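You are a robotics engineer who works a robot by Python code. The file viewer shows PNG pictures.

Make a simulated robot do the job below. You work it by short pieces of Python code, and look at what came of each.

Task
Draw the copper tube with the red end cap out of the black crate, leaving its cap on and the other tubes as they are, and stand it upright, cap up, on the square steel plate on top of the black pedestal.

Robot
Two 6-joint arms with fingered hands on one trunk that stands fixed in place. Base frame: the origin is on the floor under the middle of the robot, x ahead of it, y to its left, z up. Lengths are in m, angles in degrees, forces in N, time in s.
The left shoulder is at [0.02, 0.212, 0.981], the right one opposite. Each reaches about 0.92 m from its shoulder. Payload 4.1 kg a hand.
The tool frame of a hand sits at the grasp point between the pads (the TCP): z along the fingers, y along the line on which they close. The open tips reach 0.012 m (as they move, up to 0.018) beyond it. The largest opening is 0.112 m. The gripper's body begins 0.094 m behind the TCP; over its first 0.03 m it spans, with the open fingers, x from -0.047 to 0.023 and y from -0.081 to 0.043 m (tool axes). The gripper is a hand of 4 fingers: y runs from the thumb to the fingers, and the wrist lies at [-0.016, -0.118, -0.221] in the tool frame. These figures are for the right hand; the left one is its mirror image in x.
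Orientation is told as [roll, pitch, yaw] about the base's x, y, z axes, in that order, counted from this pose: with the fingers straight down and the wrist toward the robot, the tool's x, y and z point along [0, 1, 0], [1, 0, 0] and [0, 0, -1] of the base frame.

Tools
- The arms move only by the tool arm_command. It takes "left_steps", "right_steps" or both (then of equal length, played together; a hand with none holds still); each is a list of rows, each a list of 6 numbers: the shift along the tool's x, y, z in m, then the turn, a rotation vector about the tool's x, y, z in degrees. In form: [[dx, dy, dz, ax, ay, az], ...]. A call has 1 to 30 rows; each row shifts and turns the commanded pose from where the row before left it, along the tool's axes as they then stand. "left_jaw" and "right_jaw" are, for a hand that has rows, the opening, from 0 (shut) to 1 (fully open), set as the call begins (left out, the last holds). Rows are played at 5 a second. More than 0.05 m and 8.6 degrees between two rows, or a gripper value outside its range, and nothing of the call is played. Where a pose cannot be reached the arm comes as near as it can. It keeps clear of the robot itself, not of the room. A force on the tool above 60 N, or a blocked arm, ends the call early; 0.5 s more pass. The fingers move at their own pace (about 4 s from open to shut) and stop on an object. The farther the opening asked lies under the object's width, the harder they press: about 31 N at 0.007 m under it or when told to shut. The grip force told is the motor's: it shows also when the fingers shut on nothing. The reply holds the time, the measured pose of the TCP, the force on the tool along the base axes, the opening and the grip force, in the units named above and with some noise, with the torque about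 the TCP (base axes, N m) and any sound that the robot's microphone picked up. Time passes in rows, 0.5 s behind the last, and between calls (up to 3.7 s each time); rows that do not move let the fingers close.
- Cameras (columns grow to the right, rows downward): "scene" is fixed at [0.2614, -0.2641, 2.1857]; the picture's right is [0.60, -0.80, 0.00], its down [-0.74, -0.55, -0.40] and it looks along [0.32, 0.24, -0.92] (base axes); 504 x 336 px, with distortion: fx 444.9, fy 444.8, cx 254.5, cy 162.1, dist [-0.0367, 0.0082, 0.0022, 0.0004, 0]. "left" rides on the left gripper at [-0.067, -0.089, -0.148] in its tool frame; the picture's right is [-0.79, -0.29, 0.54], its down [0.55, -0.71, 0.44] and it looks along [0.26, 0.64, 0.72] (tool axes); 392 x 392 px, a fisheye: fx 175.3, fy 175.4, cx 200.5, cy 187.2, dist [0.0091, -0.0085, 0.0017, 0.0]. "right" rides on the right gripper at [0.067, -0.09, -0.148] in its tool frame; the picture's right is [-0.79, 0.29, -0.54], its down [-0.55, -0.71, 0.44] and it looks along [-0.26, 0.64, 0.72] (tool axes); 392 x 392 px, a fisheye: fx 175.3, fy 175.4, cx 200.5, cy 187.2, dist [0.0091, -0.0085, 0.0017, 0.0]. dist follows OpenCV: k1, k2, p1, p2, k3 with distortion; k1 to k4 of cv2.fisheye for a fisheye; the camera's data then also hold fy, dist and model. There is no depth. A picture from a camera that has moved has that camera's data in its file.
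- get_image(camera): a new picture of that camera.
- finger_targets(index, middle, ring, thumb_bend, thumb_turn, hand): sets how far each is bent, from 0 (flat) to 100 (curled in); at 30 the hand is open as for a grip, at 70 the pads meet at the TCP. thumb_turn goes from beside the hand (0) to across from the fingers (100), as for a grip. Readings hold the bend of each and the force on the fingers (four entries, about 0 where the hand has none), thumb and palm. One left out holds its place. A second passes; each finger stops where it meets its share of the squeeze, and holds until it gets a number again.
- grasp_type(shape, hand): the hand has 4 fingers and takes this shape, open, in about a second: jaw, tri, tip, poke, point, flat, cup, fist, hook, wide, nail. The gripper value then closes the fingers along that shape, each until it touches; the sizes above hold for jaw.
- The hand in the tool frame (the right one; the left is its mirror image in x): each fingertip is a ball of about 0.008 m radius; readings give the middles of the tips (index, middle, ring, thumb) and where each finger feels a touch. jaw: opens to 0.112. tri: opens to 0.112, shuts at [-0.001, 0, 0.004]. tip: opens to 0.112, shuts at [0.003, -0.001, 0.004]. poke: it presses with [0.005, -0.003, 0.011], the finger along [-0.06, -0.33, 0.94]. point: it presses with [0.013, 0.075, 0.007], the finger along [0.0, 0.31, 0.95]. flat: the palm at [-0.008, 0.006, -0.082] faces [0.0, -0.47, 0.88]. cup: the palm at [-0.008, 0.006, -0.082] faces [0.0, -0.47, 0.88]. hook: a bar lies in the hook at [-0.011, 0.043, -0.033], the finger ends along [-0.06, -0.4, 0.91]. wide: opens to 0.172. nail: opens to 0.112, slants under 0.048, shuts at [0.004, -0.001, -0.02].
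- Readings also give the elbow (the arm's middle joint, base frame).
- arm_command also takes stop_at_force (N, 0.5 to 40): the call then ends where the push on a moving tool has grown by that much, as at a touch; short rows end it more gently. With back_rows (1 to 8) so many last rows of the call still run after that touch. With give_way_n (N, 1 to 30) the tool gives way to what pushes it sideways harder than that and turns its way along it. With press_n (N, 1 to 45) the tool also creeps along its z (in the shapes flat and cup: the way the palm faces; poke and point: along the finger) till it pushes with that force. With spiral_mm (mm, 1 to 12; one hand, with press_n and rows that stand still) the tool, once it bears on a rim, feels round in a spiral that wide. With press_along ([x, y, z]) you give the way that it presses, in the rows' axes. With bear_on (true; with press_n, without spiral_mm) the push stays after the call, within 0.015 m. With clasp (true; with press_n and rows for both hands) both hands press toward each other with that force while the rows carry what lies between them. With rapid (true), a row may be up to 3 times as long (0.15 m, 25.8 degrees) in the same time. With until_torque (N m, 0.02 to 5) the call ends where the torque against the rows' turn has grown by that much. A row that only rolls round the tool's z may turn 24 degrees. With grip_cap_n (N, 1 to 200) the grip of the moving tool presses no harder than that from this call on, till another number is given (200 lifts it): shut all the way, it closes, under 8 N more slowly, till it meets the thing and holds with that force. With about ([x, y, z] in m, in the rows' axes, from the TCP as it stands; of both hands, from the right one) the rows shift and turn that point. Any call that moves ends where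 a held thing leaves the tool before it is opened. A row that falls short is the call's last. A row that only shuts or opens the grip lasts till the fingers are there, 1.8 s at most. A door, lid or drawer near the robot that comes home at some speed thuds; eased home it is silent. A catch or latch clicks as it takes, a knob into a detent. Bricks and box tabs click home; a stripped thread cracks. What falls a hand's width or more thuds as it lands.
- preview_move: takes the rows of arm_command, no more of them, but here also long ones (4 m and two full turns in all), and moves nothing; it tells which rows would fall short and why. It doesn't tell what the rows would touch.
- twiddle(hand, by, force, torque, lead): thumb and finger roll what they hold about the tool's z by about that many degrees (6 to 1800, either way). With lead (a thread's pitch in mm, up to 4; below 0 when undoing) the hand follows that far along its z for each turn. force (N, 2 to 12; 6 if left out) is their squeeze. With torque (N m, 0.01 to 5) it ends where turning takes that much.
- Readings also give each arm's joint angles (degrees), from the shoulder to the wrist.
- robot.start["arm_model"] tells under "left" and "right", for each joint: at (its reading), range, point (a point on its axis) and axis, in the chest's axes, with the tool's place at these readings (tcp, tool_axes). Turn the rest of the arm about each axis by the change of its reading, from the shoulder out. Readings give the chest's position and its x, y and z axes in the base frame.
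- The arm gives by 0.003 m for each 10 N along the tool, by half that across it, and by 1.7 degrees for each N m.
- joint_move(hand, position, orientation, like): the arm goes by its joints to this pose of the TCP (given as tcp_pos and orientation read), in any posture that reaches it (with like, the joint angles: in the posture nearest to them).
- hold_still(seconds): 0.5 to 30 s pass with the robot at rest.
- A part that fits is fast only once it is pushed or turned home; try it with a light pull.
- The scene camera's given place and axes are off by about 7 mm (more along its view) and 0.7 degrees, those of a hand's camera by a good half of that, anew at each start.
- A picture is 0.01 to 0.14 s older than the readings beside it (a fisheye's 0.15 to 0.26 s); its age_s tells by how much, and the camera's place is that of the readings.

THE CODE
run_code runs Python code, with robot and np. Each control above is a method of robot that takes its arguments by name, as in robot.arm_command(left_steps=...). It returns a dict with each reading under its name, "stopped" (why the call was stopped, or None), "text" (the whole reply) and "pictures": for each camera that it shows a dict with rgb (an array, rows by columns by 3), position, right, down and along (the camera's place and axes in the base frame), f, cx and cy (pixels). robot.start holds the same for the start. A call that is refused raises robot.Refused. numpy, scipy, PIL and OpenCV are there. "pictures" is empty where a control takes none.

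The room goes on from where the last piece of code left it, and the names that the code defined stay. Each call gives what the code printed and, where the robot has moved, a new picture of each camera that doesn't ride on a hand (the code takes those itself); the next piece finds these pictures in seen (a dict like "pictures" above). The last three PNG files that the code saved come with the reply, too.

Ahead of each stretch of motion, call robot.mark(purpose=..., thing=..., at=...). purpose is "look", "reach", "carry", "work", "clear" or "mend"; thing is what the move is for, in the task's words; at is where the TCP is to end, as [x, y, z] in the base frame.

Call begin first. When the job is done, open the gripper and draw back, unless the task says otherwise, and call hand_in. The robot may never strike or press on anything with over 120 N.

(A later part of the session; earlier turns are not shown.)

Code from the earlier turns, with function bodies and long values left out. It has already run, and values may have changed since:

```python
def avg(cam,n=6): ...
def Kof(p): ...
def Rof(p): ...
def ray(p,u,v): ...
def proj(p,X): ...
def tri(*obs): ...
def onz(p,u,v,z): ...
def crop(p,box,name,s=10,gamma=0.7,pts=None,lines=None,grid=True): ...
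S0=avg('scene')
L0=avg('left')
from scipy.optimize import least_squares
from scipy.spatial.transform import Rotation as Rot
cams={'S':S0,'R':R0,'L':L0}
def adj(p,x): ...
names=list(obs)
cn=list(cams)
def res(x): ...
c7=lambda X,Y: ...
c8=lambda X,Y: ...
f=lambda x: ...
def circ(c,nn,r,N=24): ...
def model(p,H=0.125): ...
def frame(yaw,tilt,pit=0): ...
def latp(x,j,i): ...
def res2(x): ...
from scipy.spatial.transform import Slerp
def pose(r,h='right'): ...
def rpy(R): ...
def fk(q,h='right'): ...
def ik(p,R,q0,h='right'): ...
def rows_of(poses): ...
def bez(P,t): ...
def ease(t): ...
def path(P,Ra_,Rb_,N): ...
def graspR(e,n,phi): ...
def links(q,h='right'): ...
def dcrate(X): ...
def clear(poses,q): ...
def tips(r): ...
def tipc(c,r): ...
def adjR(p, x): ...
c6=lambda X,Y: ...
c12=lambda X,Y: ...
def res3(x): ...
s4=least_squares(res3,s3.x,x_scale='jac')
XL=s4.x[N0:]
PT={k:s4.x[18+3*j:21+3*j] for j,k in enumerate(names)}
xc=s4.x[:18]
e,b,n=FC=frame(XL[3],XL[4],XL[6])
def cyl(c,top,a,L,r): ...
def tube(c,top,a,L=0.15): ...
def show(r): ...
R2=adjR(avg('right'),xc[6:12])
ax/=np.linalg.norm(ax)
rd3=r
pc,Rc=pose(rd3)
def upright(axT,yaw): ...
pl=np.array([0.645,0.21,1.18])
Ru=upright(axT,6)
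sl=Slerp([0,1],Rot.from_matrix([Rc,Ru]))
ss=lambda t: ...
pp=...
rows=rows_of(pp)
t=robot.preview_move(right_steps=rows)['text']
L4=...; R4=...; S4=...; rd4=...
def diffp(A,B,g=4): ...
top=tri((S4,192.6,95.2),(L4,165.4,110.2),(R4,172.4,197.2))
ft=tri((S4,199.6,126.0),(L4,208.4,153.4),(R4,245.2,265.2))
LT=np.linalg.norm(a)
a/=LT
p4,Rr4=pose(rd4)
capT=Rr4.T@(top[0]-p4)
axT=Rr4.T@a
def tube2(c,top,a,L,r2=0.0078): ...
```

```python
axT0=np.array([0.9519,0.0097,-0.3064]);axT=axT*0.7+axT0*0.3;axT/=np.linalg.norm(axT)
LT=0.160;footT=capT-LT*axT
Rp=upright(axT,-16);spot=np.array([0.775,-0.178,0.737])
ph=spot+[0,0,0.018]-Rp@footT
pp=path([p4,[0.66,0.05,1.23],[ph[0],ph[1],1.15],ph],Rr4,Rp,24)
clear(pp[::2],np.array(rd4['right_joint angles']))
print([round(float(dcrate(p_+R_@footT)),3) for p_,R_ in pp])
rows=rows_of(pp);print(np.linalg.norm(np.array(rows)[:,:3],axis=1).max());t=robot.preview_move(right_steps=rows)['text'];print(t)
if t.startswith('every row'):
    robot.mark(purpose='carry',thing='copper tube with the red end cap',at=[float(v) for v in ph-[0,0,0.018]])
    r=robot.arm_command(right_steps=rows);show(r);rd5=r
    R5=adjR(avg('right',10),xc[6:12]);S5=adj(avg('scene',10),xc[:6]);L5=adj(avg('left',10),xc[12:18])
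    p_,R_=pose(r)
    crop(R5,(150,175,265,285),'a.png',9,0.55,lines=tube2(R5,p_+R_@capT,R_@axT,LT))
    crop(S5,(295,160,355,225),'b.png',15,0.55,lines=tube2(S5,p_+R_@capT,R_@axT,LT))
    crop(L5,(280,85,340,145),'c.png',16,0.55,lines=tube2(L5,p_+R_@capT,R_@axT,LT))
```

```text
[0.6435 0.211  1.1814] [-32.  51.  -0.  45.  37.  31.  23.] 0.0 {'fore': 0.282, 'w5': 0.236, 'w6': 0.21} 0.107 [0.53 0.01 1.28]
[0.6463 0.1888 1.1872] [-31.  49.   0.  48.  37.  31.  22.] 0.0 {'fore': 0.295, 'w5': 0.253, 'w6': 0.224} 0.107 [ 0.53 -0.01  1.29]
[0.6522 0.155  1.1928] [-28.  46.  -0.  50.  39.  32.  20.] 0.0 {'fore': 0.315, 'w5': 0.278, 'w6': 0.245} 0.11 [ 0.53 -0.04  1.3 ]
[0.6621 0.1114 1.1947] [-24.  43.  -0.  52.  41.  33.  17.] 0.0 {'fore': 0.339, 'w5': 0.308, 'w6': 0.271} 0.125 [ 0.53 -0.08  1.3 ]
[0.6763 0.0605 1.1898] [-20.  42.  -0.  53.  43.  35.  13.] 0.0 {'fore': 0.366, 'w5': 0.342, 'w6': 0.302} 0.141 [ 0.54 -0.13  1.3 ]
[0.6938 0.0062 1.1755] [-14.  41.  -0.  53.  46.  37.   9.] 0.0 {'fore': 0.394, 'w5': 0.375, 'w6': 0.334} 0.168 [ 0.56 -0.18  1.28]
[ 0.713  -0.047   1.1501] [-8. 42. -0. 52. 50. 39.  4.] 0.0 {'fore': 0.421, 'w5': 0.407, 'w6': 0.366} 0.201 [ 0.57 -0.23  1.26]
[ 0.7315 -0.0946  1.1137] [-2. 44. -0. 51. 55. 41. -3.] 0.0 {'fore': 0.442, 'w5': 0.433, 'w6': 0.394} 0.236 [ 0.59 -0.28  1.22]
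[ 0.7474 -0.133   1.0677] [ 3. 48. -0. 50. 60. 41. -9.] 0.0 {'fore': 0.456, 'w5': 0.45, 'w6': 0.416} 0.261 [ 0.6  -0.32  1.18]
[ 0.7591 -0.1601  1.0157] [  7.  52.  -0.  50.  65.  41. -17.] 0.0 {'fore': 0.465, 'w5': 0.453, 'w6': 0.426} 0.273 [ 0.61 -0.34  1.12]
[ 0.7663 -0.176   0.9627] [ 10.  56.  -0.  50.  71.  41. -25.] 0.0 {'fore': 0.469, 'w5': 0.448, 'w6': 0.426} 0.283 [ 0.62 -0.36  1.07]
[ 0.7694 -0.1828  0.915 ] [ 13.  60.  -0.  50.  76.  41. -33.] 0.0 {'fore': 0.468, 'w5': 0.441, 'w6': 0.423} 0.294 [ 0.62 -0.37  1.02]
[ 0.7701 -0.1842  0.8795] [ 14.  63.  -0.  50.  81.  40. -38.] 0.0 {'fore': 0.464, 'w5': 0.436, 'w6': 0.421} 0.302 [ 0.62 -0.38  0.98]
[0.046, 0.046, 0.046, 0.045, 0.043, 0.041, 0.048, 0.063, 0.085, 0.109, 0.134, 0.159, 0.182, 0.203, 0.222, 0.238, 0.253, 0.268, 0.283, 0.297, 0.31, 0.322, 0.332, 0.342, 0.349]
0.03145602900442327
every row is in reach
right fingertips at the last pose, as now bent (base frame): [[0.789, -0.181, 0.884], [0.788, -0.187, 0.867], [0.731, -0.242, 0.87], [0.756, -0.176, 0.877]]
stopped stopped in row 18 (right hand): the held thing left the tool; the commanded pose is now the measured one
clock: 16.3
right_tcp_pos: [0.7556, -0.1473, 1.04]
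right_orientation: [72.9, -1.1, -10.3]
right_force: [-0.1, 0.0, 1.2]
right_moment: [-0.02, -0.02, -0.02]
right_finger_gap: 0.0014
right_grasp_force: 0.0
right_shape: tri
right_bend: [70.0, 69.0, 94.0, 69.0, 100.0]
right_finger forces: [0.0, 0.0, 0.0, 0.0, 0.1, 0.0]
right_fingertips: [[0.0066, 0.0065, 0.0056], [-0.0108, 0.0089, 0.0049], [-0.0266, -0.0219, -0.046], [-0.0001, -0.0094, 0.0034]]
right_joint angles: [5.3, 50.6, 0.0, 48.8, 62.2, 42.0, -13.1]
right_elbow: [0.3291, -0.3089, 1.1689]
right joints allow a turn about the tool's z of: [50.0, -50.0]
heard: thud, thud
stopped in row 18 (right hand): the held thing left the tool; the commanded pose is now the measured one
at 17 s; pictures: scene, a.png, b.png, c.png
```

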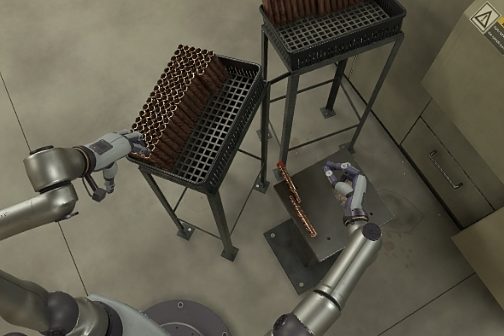

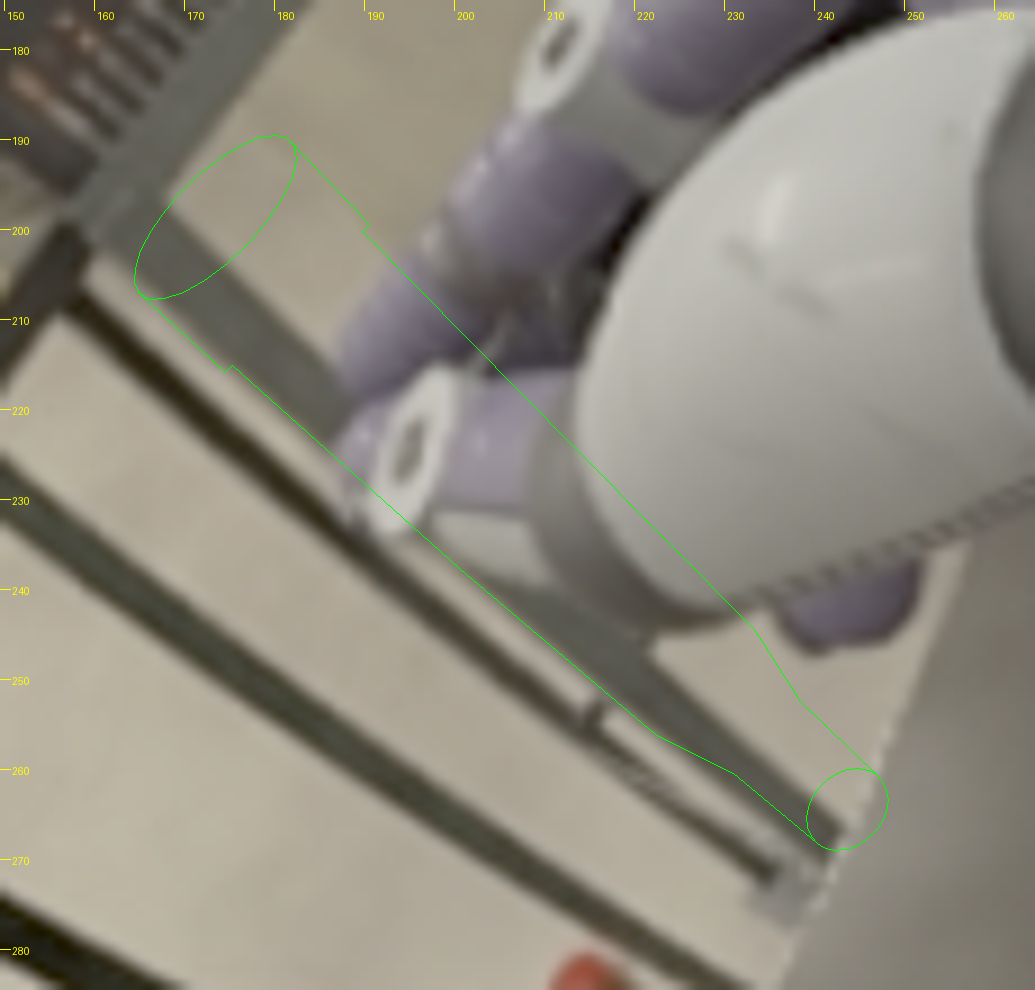

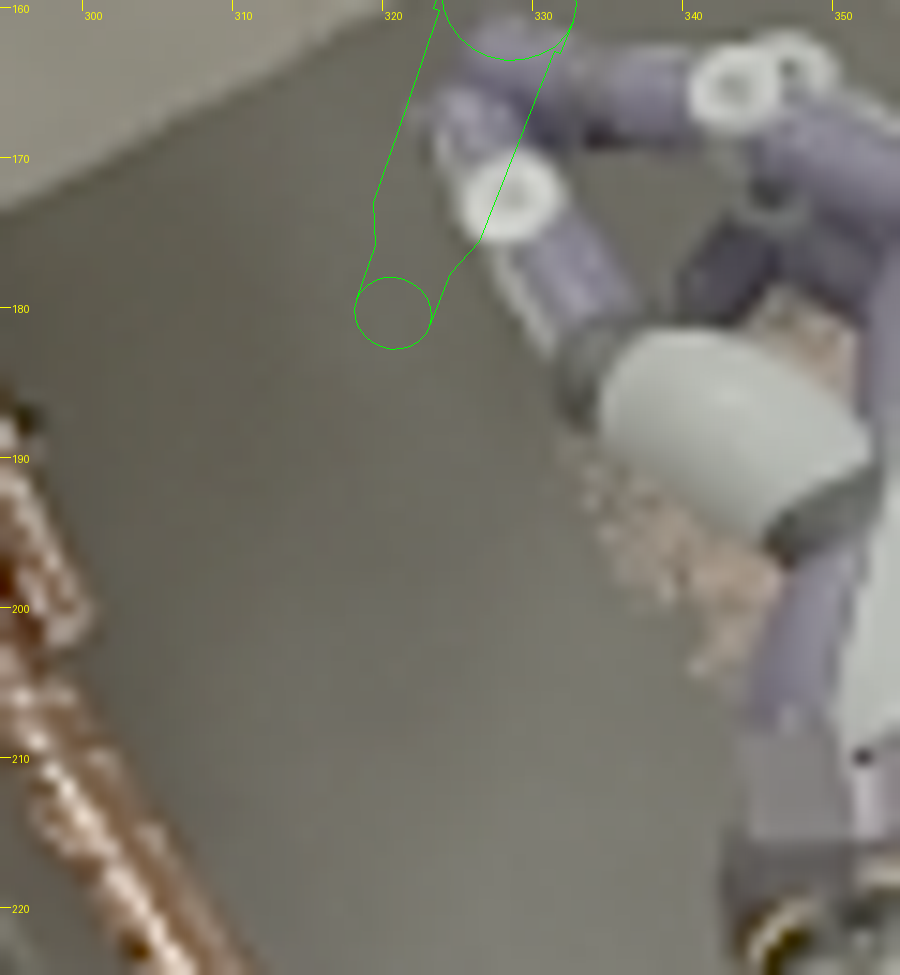

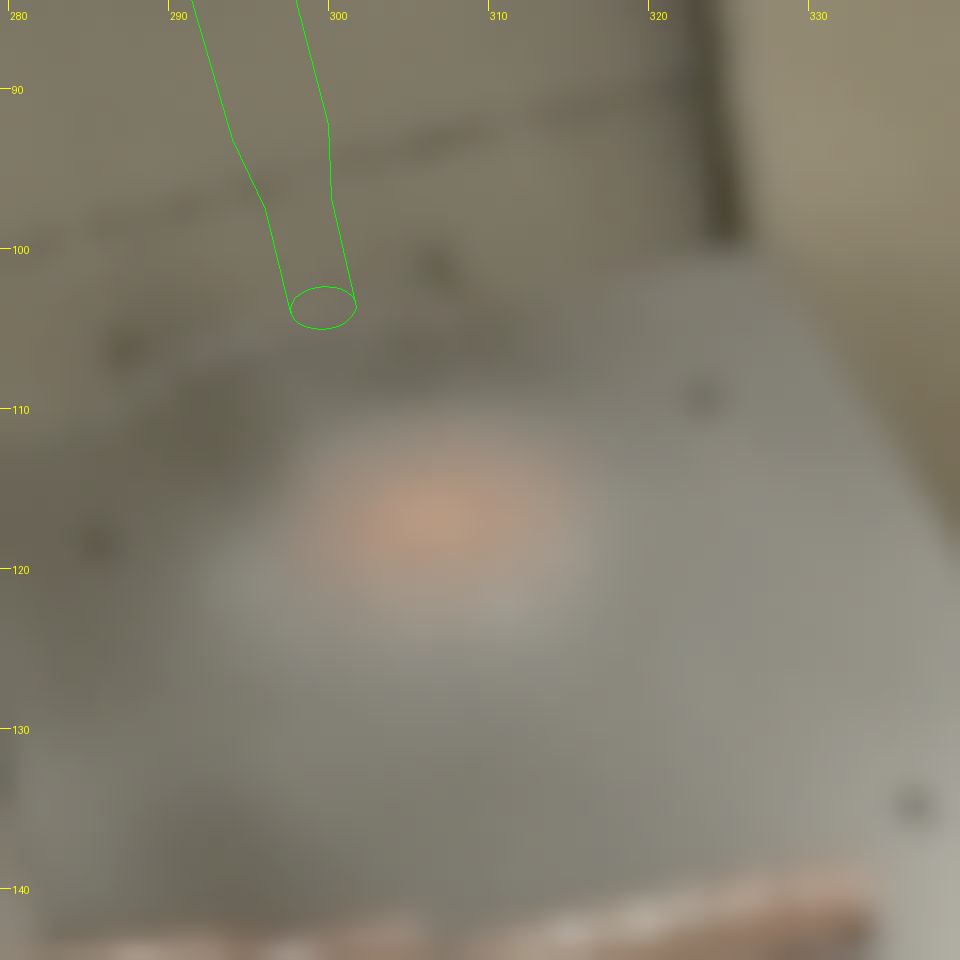

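```python
R6=adjR(avg('right',10),xc[6:12]);S6=adj(avg('scene',10),xc[:6]);L6=adj(avg('left',10),xc[12:18])
crop(R6,(0,0,392,392),'a.png',3,0.7,grid=False)
crop(S6,(260,150,340,245),'b.png',11,0.7)
crop(L6,(255,110,345,175),'c.png',11,0.7)
print(np.abs(S6['rgb'][155:210,270:305].astype(float)-S5['rgb'][155:210,270:305]).max())
```

```text
1.0
at 17 s; pictures: a.png, b.png, c.png
```

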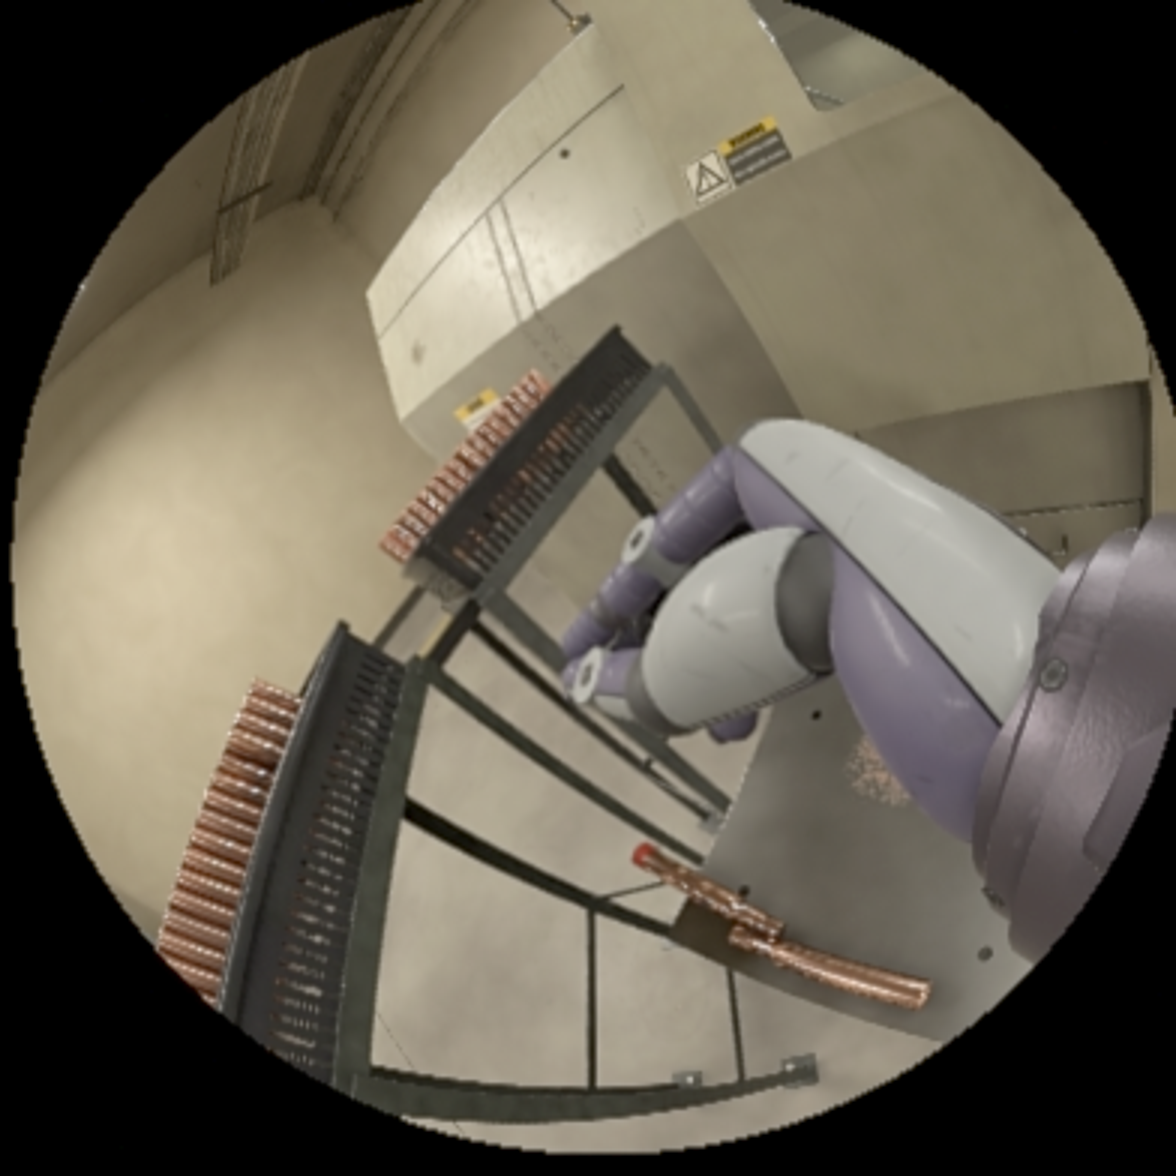

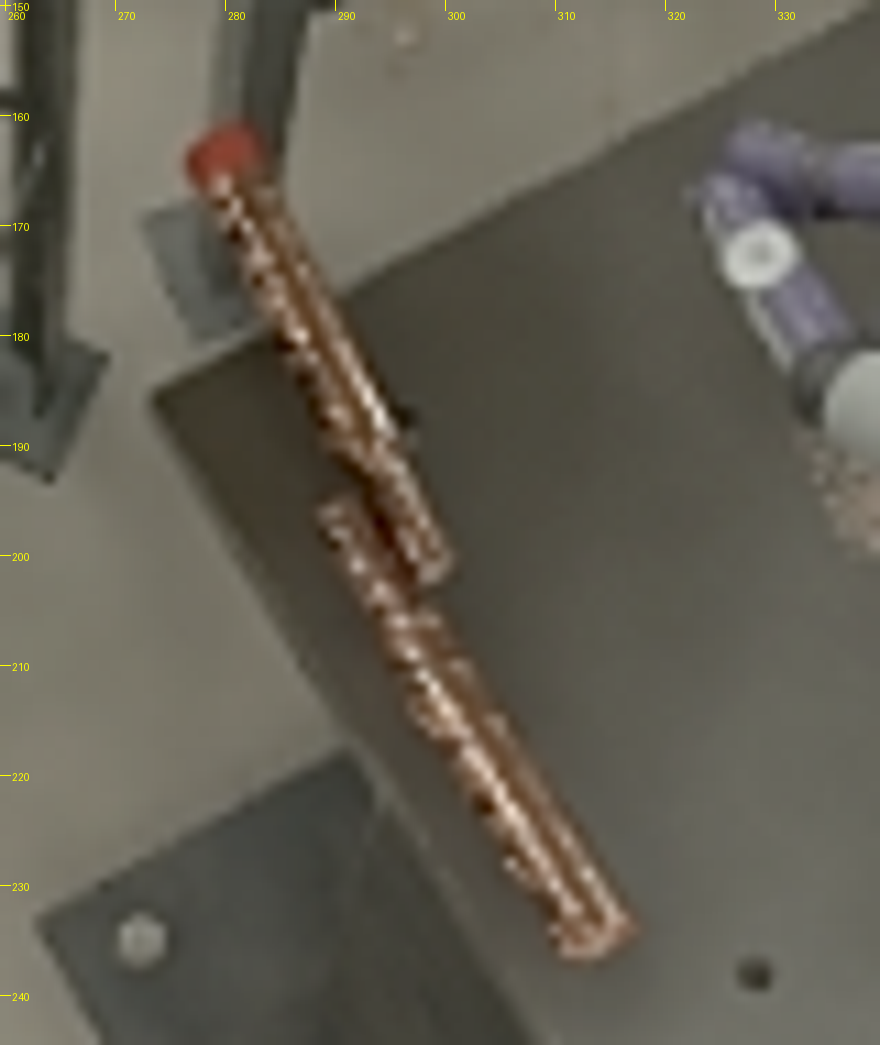

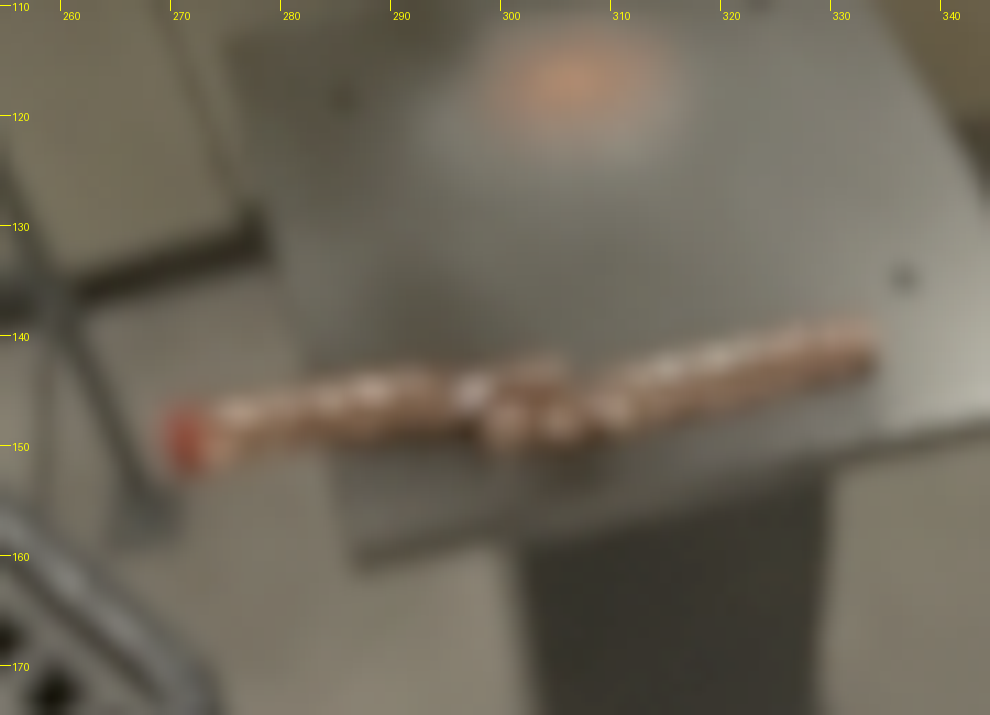

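```python
crop(R6,(200,225,345,350),'a.png',8,0.7)
crop(R6,(205,275,270,325),'b.png',16,0.7)
print(onz(S6,279.3,161.8,0.748),onz(S6,298.6,201.6,0.748))
print(tri((S6,279.3,161.8),(L6,269.5,149.7)),tri((S6,298.6,201.6),(L6,305.6,143.9)))
```

```text
[0.7986 0.0307 0.748 ] [ 0.7168 -0.1053  0.748 ]
(array([0.7993, 0.0311, 0.7467]), [0.0002, 0.0002]) (array([ 0.7161, -0.1055,  0.7506]), [0.0002, 0.0002])
at 17 s; pictures: a.png, b.png
```

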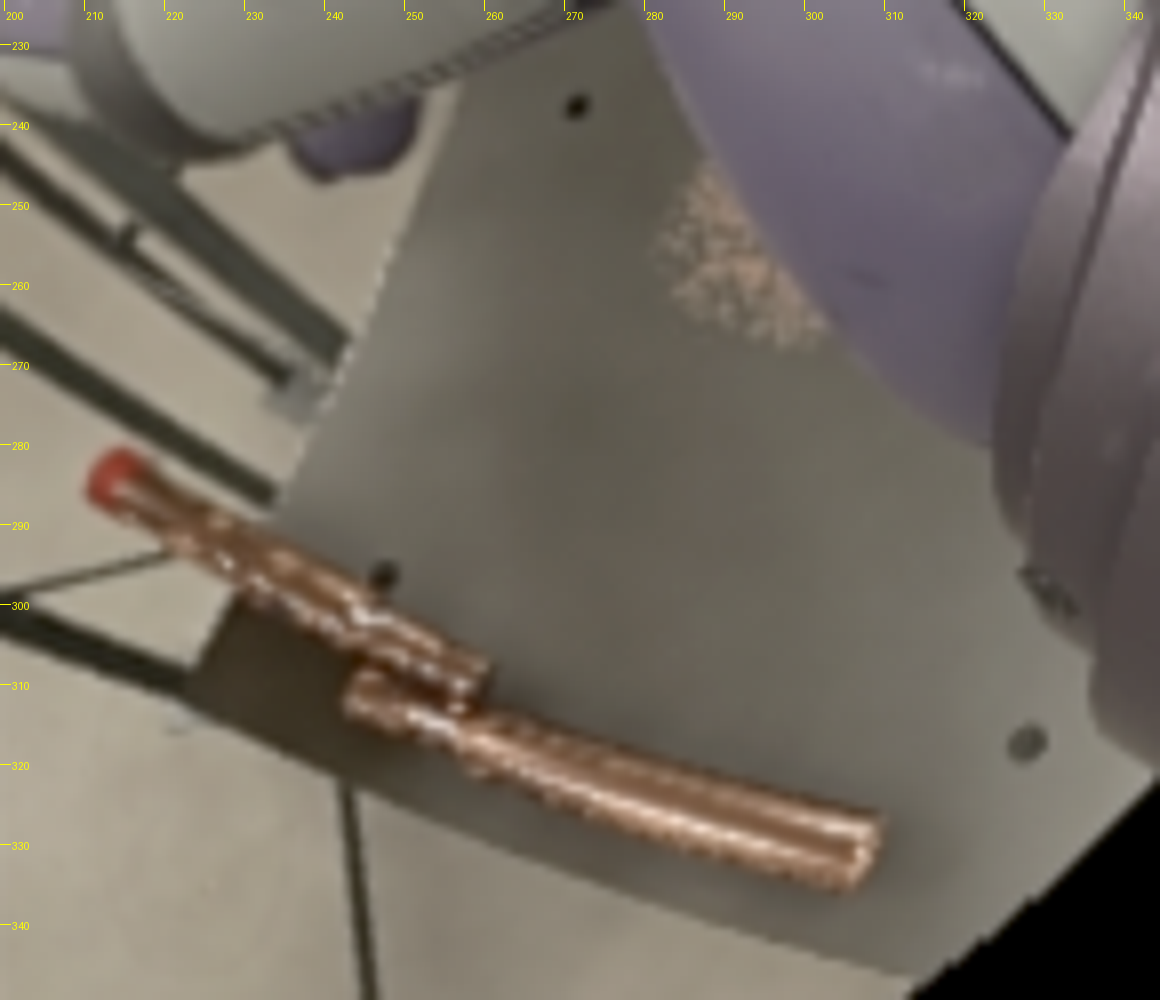

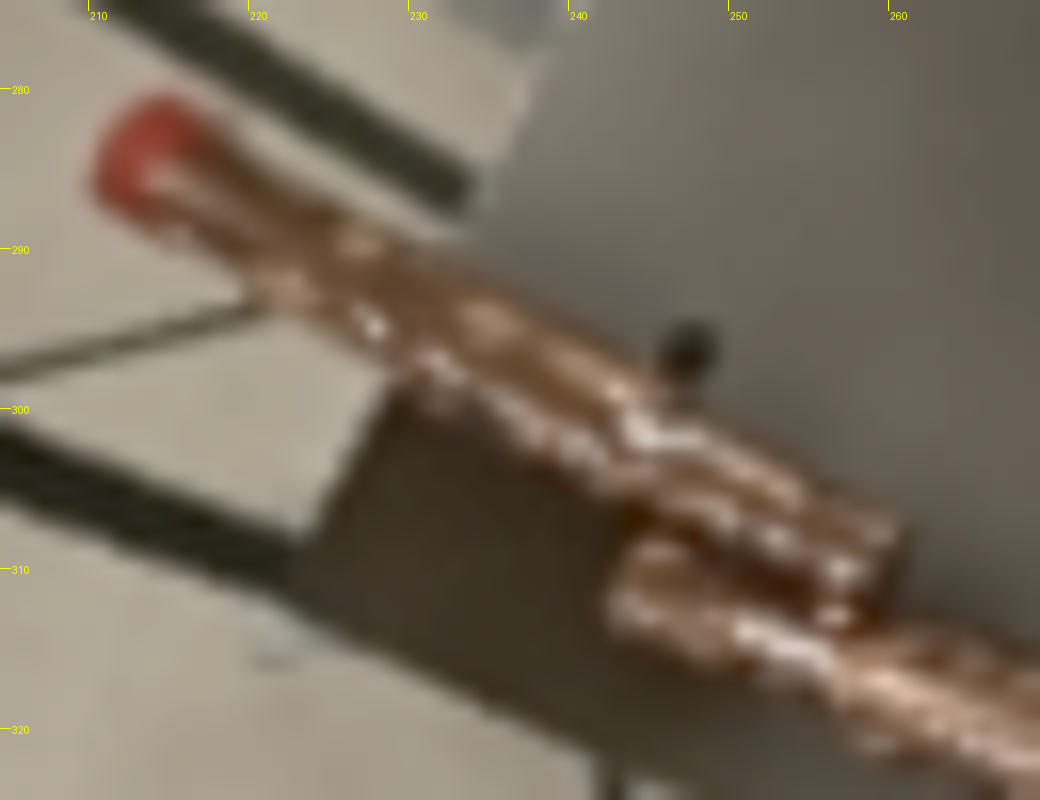

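```python
def unadjR(p):
    # raw camera back from an adjusted one
    from scipy.optimize import fsolve
    q=dict(p)
    for i in range(5):
        a=adjR(q,xc[6:12]);dR=Rof(p)@np.linalg.inv(Rof(a));R=dR@Rof(q)
        q=dict(q);q['position']=q['position']+p['position']-a['position'];q['right'],q['down'],q['along']=R.T
    return q
R6r,R4r,R2r=unadjR(R6),unadjR(R4),unadjR(R2)
N1=len(s4.x)
def res4(x):
    Sx=adj(S0,x[:6]);Lx=adj(L0,x[12:18]);R6x=adjR(R6r,x[6:12]);R4x=adjR(R4r,x[6:12]);R2x=adjR(R2r,x[6:12]);r=[res3(x[:N1])]
    P=lambda k:x[18+3*names.index(k):21+3*names.index(k)]
    E=x[N1:].reshape(-1,3)
    for c,X,uv,w in [(R6x,P('A'),(271.5,237.9),.4),(R6x,P('B'),(247.5,296.6),.4),(R6x,P('D'),(327.9,317.4),.4),(R2x,P('cap'),(169.7,198.7),.5),
        (Sx,E[0],(279.3,161.8),.5),(Lx,E[0],(269.5,149.7),.6),(R6x,E[0],(212.7,283.2),.6),
        (Sx,E[1],(298.6,201.6),.5),(Lx,E[1],(305.6,143.9),.8),(R6x,E[1],(258.8,309.5),.6),
        (Sx,E[2],(192.6,95.2),.4),(Lx,E[2],(165.4,110.2),.5),(R4x,E[2],(172.4,197.2),.5)]:
        r.append((proj(c,X)[0]-uv)/w)
    return np.concatenate(r)
s5=least_squares(res4,np.r_[s4.x,0.799,0.031,0.748,0.717,-0.105,0.748,top[0]],x_scale='jac');print(s5.cost,s5.fun[-26:],s5.x[:18].reshape(3,6),s5.x[N1:].reshape(-1,3),s5.x[18:30].reshape(4,3))
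xn=s5.x[:18];Sa,Ra,La=[adj(cams[c],xn[6*i:6*i+6]) for i,c in enumerate(cn)]
for k,o in dict(standnear=[(Sa,213.5,196),(Ra,83,171),(La,283.5,181)],standfar=[(Sa,269,81),(Ra,145,90),(La,211,110)],rimnear=[(Sa,201,182.3),(Ra,74,148.5),(La,272.5,174)]).items():
    X=tri(*o);print(k,X,FC@(X[0]-XL[:3]))
Ec,Ef=s5.x[N1:N1+3],s5.x[N1+3:N1+6]
u=Ec-Ef;u[2]=0;print(np.linalg.norm(u));u/=np.linalg.norm(u)
def dcrate(X):
    c=FC@(X-XL[:3]);lo=np.array([-0.19,-0.178,-0.18]);hi=np.array([0.25,0.12,-0.056]);return np.linalg.norm(np.maximum(0,np.maximum(lo-c,c-hi)))
def lieR(phi,psi):
    y=np.array([u[1],-u[0],0]);y=Rot.from_rotvec(u*np.radians(psi)).apply(y)
    return graspR(y,u,phi)
q5=np.array(rd5['right_joint angles'])
for phi in [5,0,-10,-20]:
  for psi in [-15,0,15,30]:
    R_=lieR(phi,psi);p_=Ec-0.05*u;p_[2]=0.75
    q=q5
    for pp_,RR in path([pose(rd5)[0],p_],pose(rd5)[1],R_,6): q,err=ik(pp_,RR,q)
    L=links(q);d={k:round(float(min(dcrate(a+(b_-a)*t) for t in np.linspace(0,1,12))),3) for k,(a,b_) in L.items()}
    print(phi,psi,R_[:,2].round(2),q.round(0),round(err,2),d,'cam',round(dcrate(p_+R_@[0.067,-0.09,-0.148]),3),L['fore'][1].round(2))
```

```text
33.684612022629324 [-0.1775  0.4569  0.1476 -0.0031 -0.1066 -0.4675 -0.1603  0.3929  0.3201
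 -0.8766 -0.3285 -0.5033  0.3626  1.2661  0.0546 -0.3329 -0.139  -0.0665
  0.1833  0.309  -0.8332 -1.4483  0.6143 -1.1695  0.2545  0.7097] [[-0.0008  0.0021 -0.0002 -0.0003  0.0085 -0.0095]
 [-0.0048 -0.0013  0.0007 -0.0069 -0.002  -0.0004]
 [-0.0019 -0.0043 -0.0006  0.0046 -0.0018 -0.0002]] [[ 0.8004  0.0303  0.7497]
 [ 0.7167 -0.1061  0.7524]
 [ 0.6459  0.2179  1.2185]] [[ 0.9119 -0.1421  0.7386]
 [ 0.7569 -0.0706  0.7386]
 [ 0.8281 -0.3245  0.7386]
 [ 0.6726 -0.2532  0.7386]]
standnear (array([0.5268, 0.0914, 0.9388]), [0.0056, 0.0034, 0.0061]) [-0.1755 -0.175  -0.1398]
standfar (array([0.9012, 0.1543, 1.0002]), [0.0113, 0.0181, 0.0143]) [ 0.207  -0.1995 -0.1076]
rimnear (array([0.5181, 0.1167, 1.0175]), [0.0009, 0.002, 0.0013]) [-0.1738 -0.1689 -0.0569]
0.16004656169204196
5 -15 [ 0.17 -0.21 -0.96] [-24.  97.   0.  25. -78.  61.  91.] 0.32 {'fore': 0.011, 'w5': 0.008, 'w6': 0.028} cam 0.046 [0.59 0.09 0.88]
5 0 [-0.05 -0.07 -1.  ] [-23.  92.  -0.  24. -60.  60.  77.] 2.05 {'fore': 0.028, 'w5': 0.004, 'w6': 0.077} cam 0.03 [0.61 0.07 0.93]
5 15 [-0.27  0.06 -0.96] [-21.  90.  -0.  22. -44.  63.  65.] 4.35 {'fore': 0.066, 'w5': 0.038, 'w6': 0.123} cam 0.048 [0.62 0.04 0.96]
5 30 [-0.47  0.19 -0.86] [-19.  88.   0.  20. -31.  68.  57.] 7.0 {'fore': 0.104, 'w5': 0.075, 'w6': 0.158} cam 0.077 [0.64 0.01 0.98]
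0 -15 [ 0.22 -0.14 -0.97] [ -20.   97.   -0.    1.  115.  -60. -114.] 0.29 {'fore': 0.094, 'w5': 0.008, 'w6': 0.041} cam 0.042 [0.63 0.02 0.98]
0 0 [ 0.  0. -1.] [-22.  92.  -0.  24. -58.  57.  78.] 1.21 {'fore': 0.037, 'w5': 0.013, 'w6': 0.087} cam 0.033 [0.61 0.06 0.93]
0 15 [-0.22  0.14 -0.97] [-20.  89.   0.  22. -42.  61.  66.] 3.59 {'fore': 0.076, 'w5': 0.047, 'w6': 0.134} cam 0.058 [0.63 0.03 0.96]
0 30 [-0.43  0.26 -0.87] [-18.  88.   0.  19. -28.  66.  58.] 6.28 {'fore': 0.114, 'w5': 0.085, 'w6': 0.166} cam 0.088 [0.64 0.   0.99]
-10 -15 [ 0.31  0.01 -0.95] [-18.  83.   0.  33. 105. -46. -90.] 0.0 {'fore': 0.108, 'w5': 0.043, 'w6': 0.066} cam 0.039 [0.63 0.   0.98]
-10 0 [ 0.09  0.15 -0.98] [-20.  83.   0.  43. -64.  44.  93.] 0.0 {'fore': 0.065, 'w5': 0.045, 'w6': 0.11} cam 0.049 [0.6  0.03 0.93]
-10 15 [-0.13  0.28 -0.95] [-19.  89.   0.  21. -37.  56.  68.] 2.01 {'fore': 0.095, 'w5': 0.066, 'w6': 0.151} cam 0.079 [0.63 0.02 0.97]
-10 30 [-0.33  0.41 -0.85] [-16.  88.  -0.  18. -23.  63.  60.] 4.77 {'fore': 0.134, 'w5': 0.105, 'w6': 0.18} cam 0.112 [ 0.65 -0.02  0.99]
-20 -15 [ 0.39  0.16 -0.91] [-17.  78.  -0.  46.  93. -35. -70.] 0.0 {'fore': 0.121, 'w5': 0.082, 'w6': 0.092} cam 0.049 [ 0.62 -0.01  0.97]
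-20 0 [ 0.18  0.29 -0.94] [-15.  75.   0.  64. -87.  30. 122.] 0.0 {'fore': 0.11, 'w5': 0.103, 'w6': 0.132} cam 0.069 [ 0.58 -0.02  0.91]
-20 15 [-0.03  0.42 -0.91] [-17.  89.  -0.  20. -31.  51.  68.] 0.39 {'fore': 0.114, 'w5': 0.085, 'w6': 0.168} cam 0.101 [ 0.64 -0.    0.96]
-20 30 [-0.22  0.54 -0.81] [-15.  88.   0.  17. -17.  59.  62.] 3.18 {'fore': 0.153, 'w5': 0.124, 'w6': 0.195} cam 0.134 [ 0.65 -0.04  0.98]
at 17 s; pictures: none, as the robot has not moved
```

```python
xc_old=xc;xc=xn
R6=adjR(R6r,xc[6:12]);S6=dict(Sa,rgb=S6['rgb']);L6=dict(La,rgb=L6['rgb'])
p5,Rr5=pose(rd5)
X=tri((R6,244,240),(S6,342.3,177.5));print('ring',Rr5.T@(X[0]-p5),X[1])
X=tri((R6,211.8,179.5),(S6,343.4,165.3));print('index pip',Rr5.T@(X[0]-p5),X[1])
def dist_all(X):
    return min(dcrate(X),max(0,np.hypot(X[0]-0.54,X[1]-0.112)-0.025) if X[2]<0.94 else 9)
def report(q,p_,R_):
    L=links(q);return {k:round(float(min(dist_all(a+(b_-a)*t) for t in np.linspace(0,1,12))),3) for k,(a,b_) in L.items()},round(float(dist_all(p_+R_@[0.067,-0.09,-0.148])),3)
for phi in [-10,-13,-16,-20]:
  for psi in [-15,-8,0]:
    R_=lieR(phi,psi);p_=Ec-0.039*u;p_[2]=0.752
    for q0 in ([-18,80,0,50,-70,38,100],[-18,80,0,40,100,-40,-80]):
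        q,err=ik(p_,R_,np.array(q0,float));q2,err2=ik(p_-0.06*R_[:,2],R_,q)
        print(phi,psi,q.round(0),round(err,2),*report(q,p_,R_),'| pre',q2[3].round(0),round(err2,2),*report(q2,p_-0.06*R_[:,2],R_))
for yaw in [0,-10,-20,-30,-45]:
    R_=graspR(np.array([np.cos(np.radians(yaw)),np.sin(np.radians(yaw)),0]),np.array([0,0,1.]),-15);p_=np.array([0.76,-0.22,0.86])
    for q0 in ([16,70,0,43,79,43,-36],[0,70,0,43,-100,-43,140],[0,70,0,60,100,-40,-60]):
        q,err=ik(p_,R_,np.array(q0,float));L=links(q);print(yaw,q.round(0),round(err,2),[v.round(2) for v in L['w5']],L['w6'][1].round(2))
```

```text
ring [-0.05    0.0087 -0.0252] [0.0136, 0.0136]
index pip [ 0.0176  0.0238 -0.0378] [0.0001, 0.0001]
-10 -15 [ -19.   81.    0.   60. -100.   45.  127.] 0.0 {'fore': 0.06, 'w5': 0.056, 'w6': 0.059} 0.033 | pre 70.0 0.0 {'fore': 0.064, 'w5': 0.06, 'w6': 0.071} 0.018
-10 -15 [-19.  86.   0.  27. 108. -47. -94.] 0.0 {'fore': 0.104, 'w5': 0.033, 'w6': 0.059} 0.033 | pre 39.0 0.0 {'fore': 0.113, 'w5': 0.044, 'w6': 0.071} 0.018
-10 -8 [-20.  82.   0.  53. -84.  43. 112.] 0.0 {'fore': 0.055, 'w5': 0.051, 'w6': 0.079} 0.031 | pre 61.0 0.0 {'fore': 0.07, 'w5': 0.057, 'w6': 0.095} 0.038
-10 -8 [ -16.   89.   -0.   15.  123.  -51. -110.] 0.0 {'fore': 0.135, 'w5': 0.043, 'w6': 0.079} 0.031 | pre 29.0 0.0 {'fore': 0.15, 'w5': 0.061, 'w6': 0.095} 0.038
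-10 0 [-21.  92.   0.  24. -55.  51.  81.] 0.0 {'fore': 0.05, 'w5': 0.025, 'w6': 0.102} 0.041 | pre 40.0 0.0 {'fore': 0.075, 'w5': 0.051, 'w6': 0.124} 0.061
-10 0 [ -14.   92.   -0.    4.  137.  -57. -122.] 0.78 {'fore': 0.166, 'w5': 0.065, 'w6': 0.104} 0.041 | pre 4.0 0.36 {'fore': 0.187, 'w5': 0.085, 'w6': 0.125} 0.061
-13 -15 [ -18.   79.   -0.   64. -106.   43.  134.] 0.0 {'fore': 0.075, 'w5': 0.066, 'w6': 0.067} 0.035 | pre 75.0 0.0 {'fore': 0.079, 'w5': 0.079, 'w6': 0.081} 0.027
-13 -15 [-18.  83.   0.  32. 105. -43. -88.] 0.0 {'fore': 0.109, 'w5': 0.044, 'w6': 0.067} 0.035 | pre 44.0 0.0 {'fore': 0.119, 'w5': 0.056, 'w6': 0.08} 0.027
-13 -8 [-19.  80.   0.  58. -90.  40. 120.] 0.0 {'fore': 0.07, 'w5': 0.068, 'w6': 0.086} 0.035 | pre 67.0 0.0 {'fore': 0.086, 'w5': 0.076, 'w6': 0.105} 0.046
-13 -8 [ -16.   85.   -0.   25.  120.  -45. -103.] 0.0 {'fore': 0.14, 'w5': 0.052, 'w6': 0.086} 0.035 | pre 36.0 0.0 {'fore': 0.157, 'w5': 0.072, 'w6': 0.105} 0.046
-13 0 [-20.  83.   0.  44. -65.  41.  96.] 0.0 {'fore': 0.066, 'w5': 0.045, 'w6': 0.109} 0.047 | pre 51.0 0.0 {'fore': 0.089, 'w5': 0.068, 'w6': 0.134} 0.069
-13 0 [ -13.   92.    0.    4.  138.  -55. -122.] 0.26 {'fore': 0.172, 'w5': 0.07, 'w6': 0.11} 0.047 | pre 19.0 0.0 {'fore': 0.195, 'w5': 0.094, 'w6': 0.134} 0.069
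-16 -15 [ -17.   78.    0.   68. -112.   42.  140.] 0.0 {'fore': 0.089, 'w5': 0.072, 'w6': 0.074} 0.037 | pre 78.0 0.0 {'fore': 0.095, 'w5': 0.087, 'w6': 0.09} 0.035
-16 -15 [-18.  81.   0.  37. 101. -40. -82.] 0.0 {'fore': 0.113, 'w5': 0.056, 'w6': 0.074} 0.037 | pre 49.0 0.0 {'fore': 0.125, 'w5': 0.068, 'w6': 0.09} 0.035
-16 -8 [-17.  78.  -0.  63. -97.  37. 128.] 0.0 {'fore': 0.085, 'w5': 0.085, 'w6': 0.094} 0.04 | pre 72.0 0.0 {'fore': 0.102, 'w5': 0.095, 'w6': 0.114} 0.054
-16 -8 [-15.  82.   0.  31. 118. -40. -97.] 0.0 {'fore': 0.145, 'w5': 0.06, 'w6': 0.094} 0.04 | pre 42.0 0.0 {'fore': 0.165, 'w5': 0.082, 'w6': 0.114} 0.054
-16 0 [-18.  80.  -0.  52. -72.  36. 105.] 0.0 {'fore': 0.079, 'w5': 0.063, 'w6': 0.116} 0.053 | pre 59.0 0.0 {'fore': 0.104, 'w5': 0.085, 'w6': 0.142} 0.077
-16 0 [ -13.   87.   -0.   17.  136.  -47. -115.] 0.0 {'fore': 0.177, 'w5': 0.077, 'w6': 0.116} 0.053 | pre 30.0 0.0 {'fore': 0.203, 'w5': 0.104, 'w6': 0.142} 0.077
-20 -15 [ -15.   76.   -0.   71. -120.   40.  149.] 0.0 {'fore': 0.108, 'w5': 0.077, 'w6': 0.085} 0.042 | pre 82.0 0.0 {'fore': 0.116, 'w5': 0.095, 'w6': 0.103} 0.046
-20 -15 [-17.  79.  -0.  42.  96. -36. -74.] 0.0 {'fore': 0.117, 'w5': 0.072, 'w6': 0.084} 0.042 | pre 55.0 0.0 {'fore': 0.132, 'w5': 0.084, 'w6': 0.103} 0.046
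-20 -8 [ -15.   76.   -0.   67. -106.   34.  138.] 0.0 {'fore': 0.105, 'w5': 0.102, 'w6': 0.103} 0.047 | pre 77.0 0.0 {'fore': 0.123, 'w5': 0.122, 'w6': 0.126} 0.065
-20 -8 [-15.  80.   0.  37. 114. -35. -90.] 0.0 {'fore': 0.152, 'w5': 0.073, 'w6': 0.103} 0.047 | pre 48.0 0.0 {'fore': 0.173, 'w5': 0.096, 'w6': 0.126} 0.065
-20 0 [-17.  77.   0.  59. -82.  31. 117.] 0.0 {'fore': 0.097, 'w5': 0.088, 'w6': 0.125} 0.061 | pre 67.0 0.0 {'fore': 0.124, 'w5': 0.109, 'w6': 0.154} 0.088
-20 0 [ -12.   82.    0.   28.  133.  -39. -108.] 0.0 {'fore': 0.185, 'w5': 0.087, 'w6': 0.125} 0.061 | pre 39.0 0.0 {'fore': 0.213, 'w5': 0.116, 'w6': 0.154} 0.088
0 [23. 93. -0.  0. 86. 73. -6.] 1.64 [array([ 0.62, -0.45,  0.88]), array([ 0.61, -0.41,  0.76])] [ 0.66 -0.37  0.81]
0 [ 23.  93.  -0.  25. -86. -75. 149.] 0.8 [array([ 0.59, -0.38,  0.72]), array([ 0.65, -0.45,  0.82])] [ 0.67 -0.37  0.81]
0 [23. 93. -0.  0. 86. 73. -6.] 1.64 [array([ 0.62, -0.45,  0.88]), array([ 0.61, -0.41,  0.76])] [ 0.66 -0.37  0.81]
-10 [ 23.  87.   0.  18.  95.  67. -22.] 0.0 [array([ 0.63, -0.45,  0.86]), array([ 0.6 , -0.39,  0.75])] [ 0.66 -0.36  0.8 ]
-10 [ 21.  81.  -0.  55. -72. -71. 126.] 0.0 [array([ 0.56, -0.34,  0.75]), array([ 0.63, -0.43,  0.8 ])] [ 0.66 -0.36  0.8 ]
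-10 [ 23.  87.  -0.  18.  95.  67. -22.] 0.0 [array([ 0.63, -0.45,  0.86]), array([ 0.6 , -0.39,  0.75])] [ 0.66 -0.36  0.8 ]
-20 [ 24.  78.   0.  43. 109.  63. -44.] 0.0 [array([ 0.61, -0.45,  0.84]), array([ 0.56, -0.35,  0.76])] [ 0.64 -0.34  0.8 ]
-20 [ 18.  75.  -0.  71. -57. -71. 110.] 0.0 [array([ 0.53, -0.3 ,  0.77]), array([ 0.6 , -0.41,  0.79])] [ 0.64 -0.34  0.8 ]
-20 [ 24.  78.   0.  43. 109.  63. -44.] 0.0 [array([ 0.61, -0.45,  0.84]), array([ 0.56, -0.35,  0.76])] [ 0.64 -0.34  0.8 ]
-30 [ 23.  74.   0.  58. 124.  64. -62.] 0.0 [array([ 0.58, -0.43,  0.82]), array([ 0.54, -0.31,  0.77])] [ 0.62 -0.32  0.8 ]
-30 [ 15.  73.  -0.  80. -41. -73.  98.] 0.0 [array([ 0.52, -0.26,  0.79]), array([ 0.57, -0.38,  0.79])] [ 0.62 -0.32  0.8 ]
-30 [ 23.  74.  -0.  58. 124.  64. -62.] 0.0 [array([ 0.58, -0.43,  0.82]), array([ 0.54, -0.31,  0.77])] [ 0.62 -0.32  0.8 ]
-45 [ 21.  73.  -0.  74. 147.  70. -83.] 0.0 [array([ 0.54, -0.38,  0.78]), array([ 0.52, -0.25,  0.79])] [ 0.6  -0.28  0.8 ]
-45 [  8.  72.  -0.  86. -19. -78.  86.] 0.0 [array([ 0.51, -0.2 ,  0.81]), array([ 0.53, -0.32,  0.78])] [ 0.6  -0.28  0.8 ]
-45 [ 21.  73.  -0.  74. 147.  70. -83.] 0.0 [array([ 0.54, -0.38,  0.78]), array([ 0.52, -0.25,  0.79])] [ 0.6  -0.28  0.8 ]
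at 17 s; pictures: none, as the robot has not moved
```

```python
PH2=-16
Rg2=lieR(PH2,-2);Xg=Ec-0.039*u;Xg[2]=0.7497
pg2=Xg-0.0025*Rg2[:,2];ppre2=pg2-0.05*Rg2[:,2]
print(pg2,ppre2,rpy(Rg2))
def chk(pp,q):
    for p_,R_ in pp:
        q,err=ik(p_,R_,q);print(p_,q.round(0),round(err,2),*report(q,p_,R_))
    return q
pp=path([p5,[0.74,-0.12,0.97],ppre2-0.07*Rg2[:,2]+[0,-0.01,0],ppre2],Rr5,Rg2,20)
chk(pp+[(pg2,Rg2)],q5)
rows=rows_of(pp);print(np.abs(np.array(rows)).max(0));print(robot.preview_move(right_steps=rows_of(pp+[(pg2,Rg2)]))['text'])
```

```text
[ 0.7796 -0.0035  0.7521] [ 0.7709 -0.0144  0.8001] [ 16.      -2.     -31.5275]
[ 0.7556 -0.1473  1.04  ] [  5.  51.  -0.  49.  62.  42. -13.] 0.0 {'fore': 0.457, 'w5': 0.45, 'w6': 0.419} 0.396
[ 0.7545 -0.1452  1.0348] [  5.  50.   0.  50.  61.  40. -13.] 0.0 {'fore': 0.453, 'w5': 0.446, 'w6': 0.415} 0.39
[ 0.7533 -0.1422  1.0278] [  4.  49.  -0.  52.  60.  38. -13.] 0.0 {'fore': 0.447, 'w5': 0.441, 'w6': 0.409} 0.382
[ 0.752  -0.138   1.0189] [  3.  49.   0.  54.  58.  36. -13.] 0.0 {'fore': 0.438, 'w5': 0.433, 'w6': 0.401} 0.371
[ 0.7509 -0.1327  1.0083] [  2.  48.   0.  57.  55.  32. -12.] 0.0 {'fore': 0.426, 'w5': 0.424, 'w6': 0.391} 0.358
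[ 0.7501 -0.1262  0.9961] [  0.  48.   0.  59.  52.  29. -10.] 0.0 {'fore': 0.409, 'w5': 0.409, 'w6': 0.379} 0.342
[ 0.7497 -0.1186  0.9825] [-2. 48.  0. 61. 47. 24. -7.] 0.0 {'fore': 0.388, 'w5': 0.386, 'w6': 0.364} 0.324
[ 0.7498 -0.11    0.9678] [-4. 48.  0. 64. 40. 20. -1.] 0.0 {'fore': 0.361, 'w5': 0.356, 'w6': 0.348} 0.304
[ 0.7504 -0.1005  0.952 ] [-6. 49.  0. 67. 30. 15.  8.] 0.0 {'fore': 0.33, 'w5': 0.319, 'w6': 0.33} 0.282
[ 0.7514 -0.0904  0.9357] [-9. 50.  0. 71. 12.  9. 25.] 0.0 {'fore': 0.291, 'w5': 0.272, 'w6': 0.311} 0.26
[ 0.7529 -0.0801  0.919 ] [-10.  51.   0.  78. -23.   3.  60.] 0.52 {'fore': 0.259, 'w5': 0.231, 'w6': 0.296} 0.236
[ 0.7547 -0.0697  0.9024] [  -1.   52.    0.   77. -162.   -3.  191.] 0.09 {'fore': 0.325, 'w5': 0.263, 'w6': 0.269} 0.213
[ 0.7568 -0.0597  0.8862] [  -5.   54.    0.   83. -126.    7.  156.] 0.0 {'fore': 0.271, 'w5': 0.26, 'w6': 0.249} 0.19
[ 0.759  -0.0504  0.8706] [  -8.   56.    0.   83. -112.   12.  143.] 0.0 {'fore': 0.236, 'w5': 0.234, 'w6': 0.229} 0.167
[ 0.7613 -0.0419  0.856 ] [ -11.   58.    0.   81. -102.   17.  135.] 0.0 {'fore': 0.206, 'w5': 0.201, 'w6': 0.21} 0.147
[ 0.7635 -0.0345  0.8427] [-13.  61.   0.  78. -95.  21. 129.] 0.0 {'fore': 0.181, 'w5': 0.172, 'w6': 0.193} 0.128
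[ 0.7655 -0.0282  0.8308] [-15.  63.   0.  75. -90.  25. 124.] 0.0 {'fore': 0.158, 'w5': 0.148, 'w6': 0.177} 0.111
[ 0.7673 -0.0231  0.8205] [-16.  66.   0.  72. -86.  29. 120.] 0.0 {'fore': 0.139, 'w5': 0.127, 'w6': 0.163} 0.096
[ 0.7688 -0.0192  0.8119] [-17.  68.   0.  68. -82.  32. 116.] 0.0 {'fore': 0.123, 'w5': 0.109, 'w6': 0.151} 0.084
[ 0.77   -0.0163  0.8051] [-18.  70.   0.  65. -80.  34. 113.] 0.0 {'fore': 0.11, 'w5': 0.096, 'w6': 0.14} 0.075
[ 0.7709 -0.0144  0.8001] [-19.  72.   0.  63. -78.  36. 111.] 0.0 {'fore': 0.1, 'w5': 0.085, 'w6': 0.132} 0.068
[ 0.7796 -0.0035  0.7521] [-18.  79.   0.  56. -79.  36. 112.] 0.0 {'fore': 0.081, 'w5': 0.07, 'w6': 0.111} 0.049
[0.0086 0.0022 0.0191 1.0478 3.6834 0.9822]
right hand would fall short: row 10, 11, 12, 13, 14, 15, 16, 18 (row 10: the arm can't take that pose from this posture; short by 0.007 m and 2.0 degrees; another posture of the arm reaches the last pose)
right fingertips at the last pose, as now bent (base frame): [[0.788, -0.001, 0.75], [0.778, -0.014, 0.747], [0.739, -0.025, 0.791], [0.776, -0.001, 0.749]]
at 17 s; pictures: scene
```

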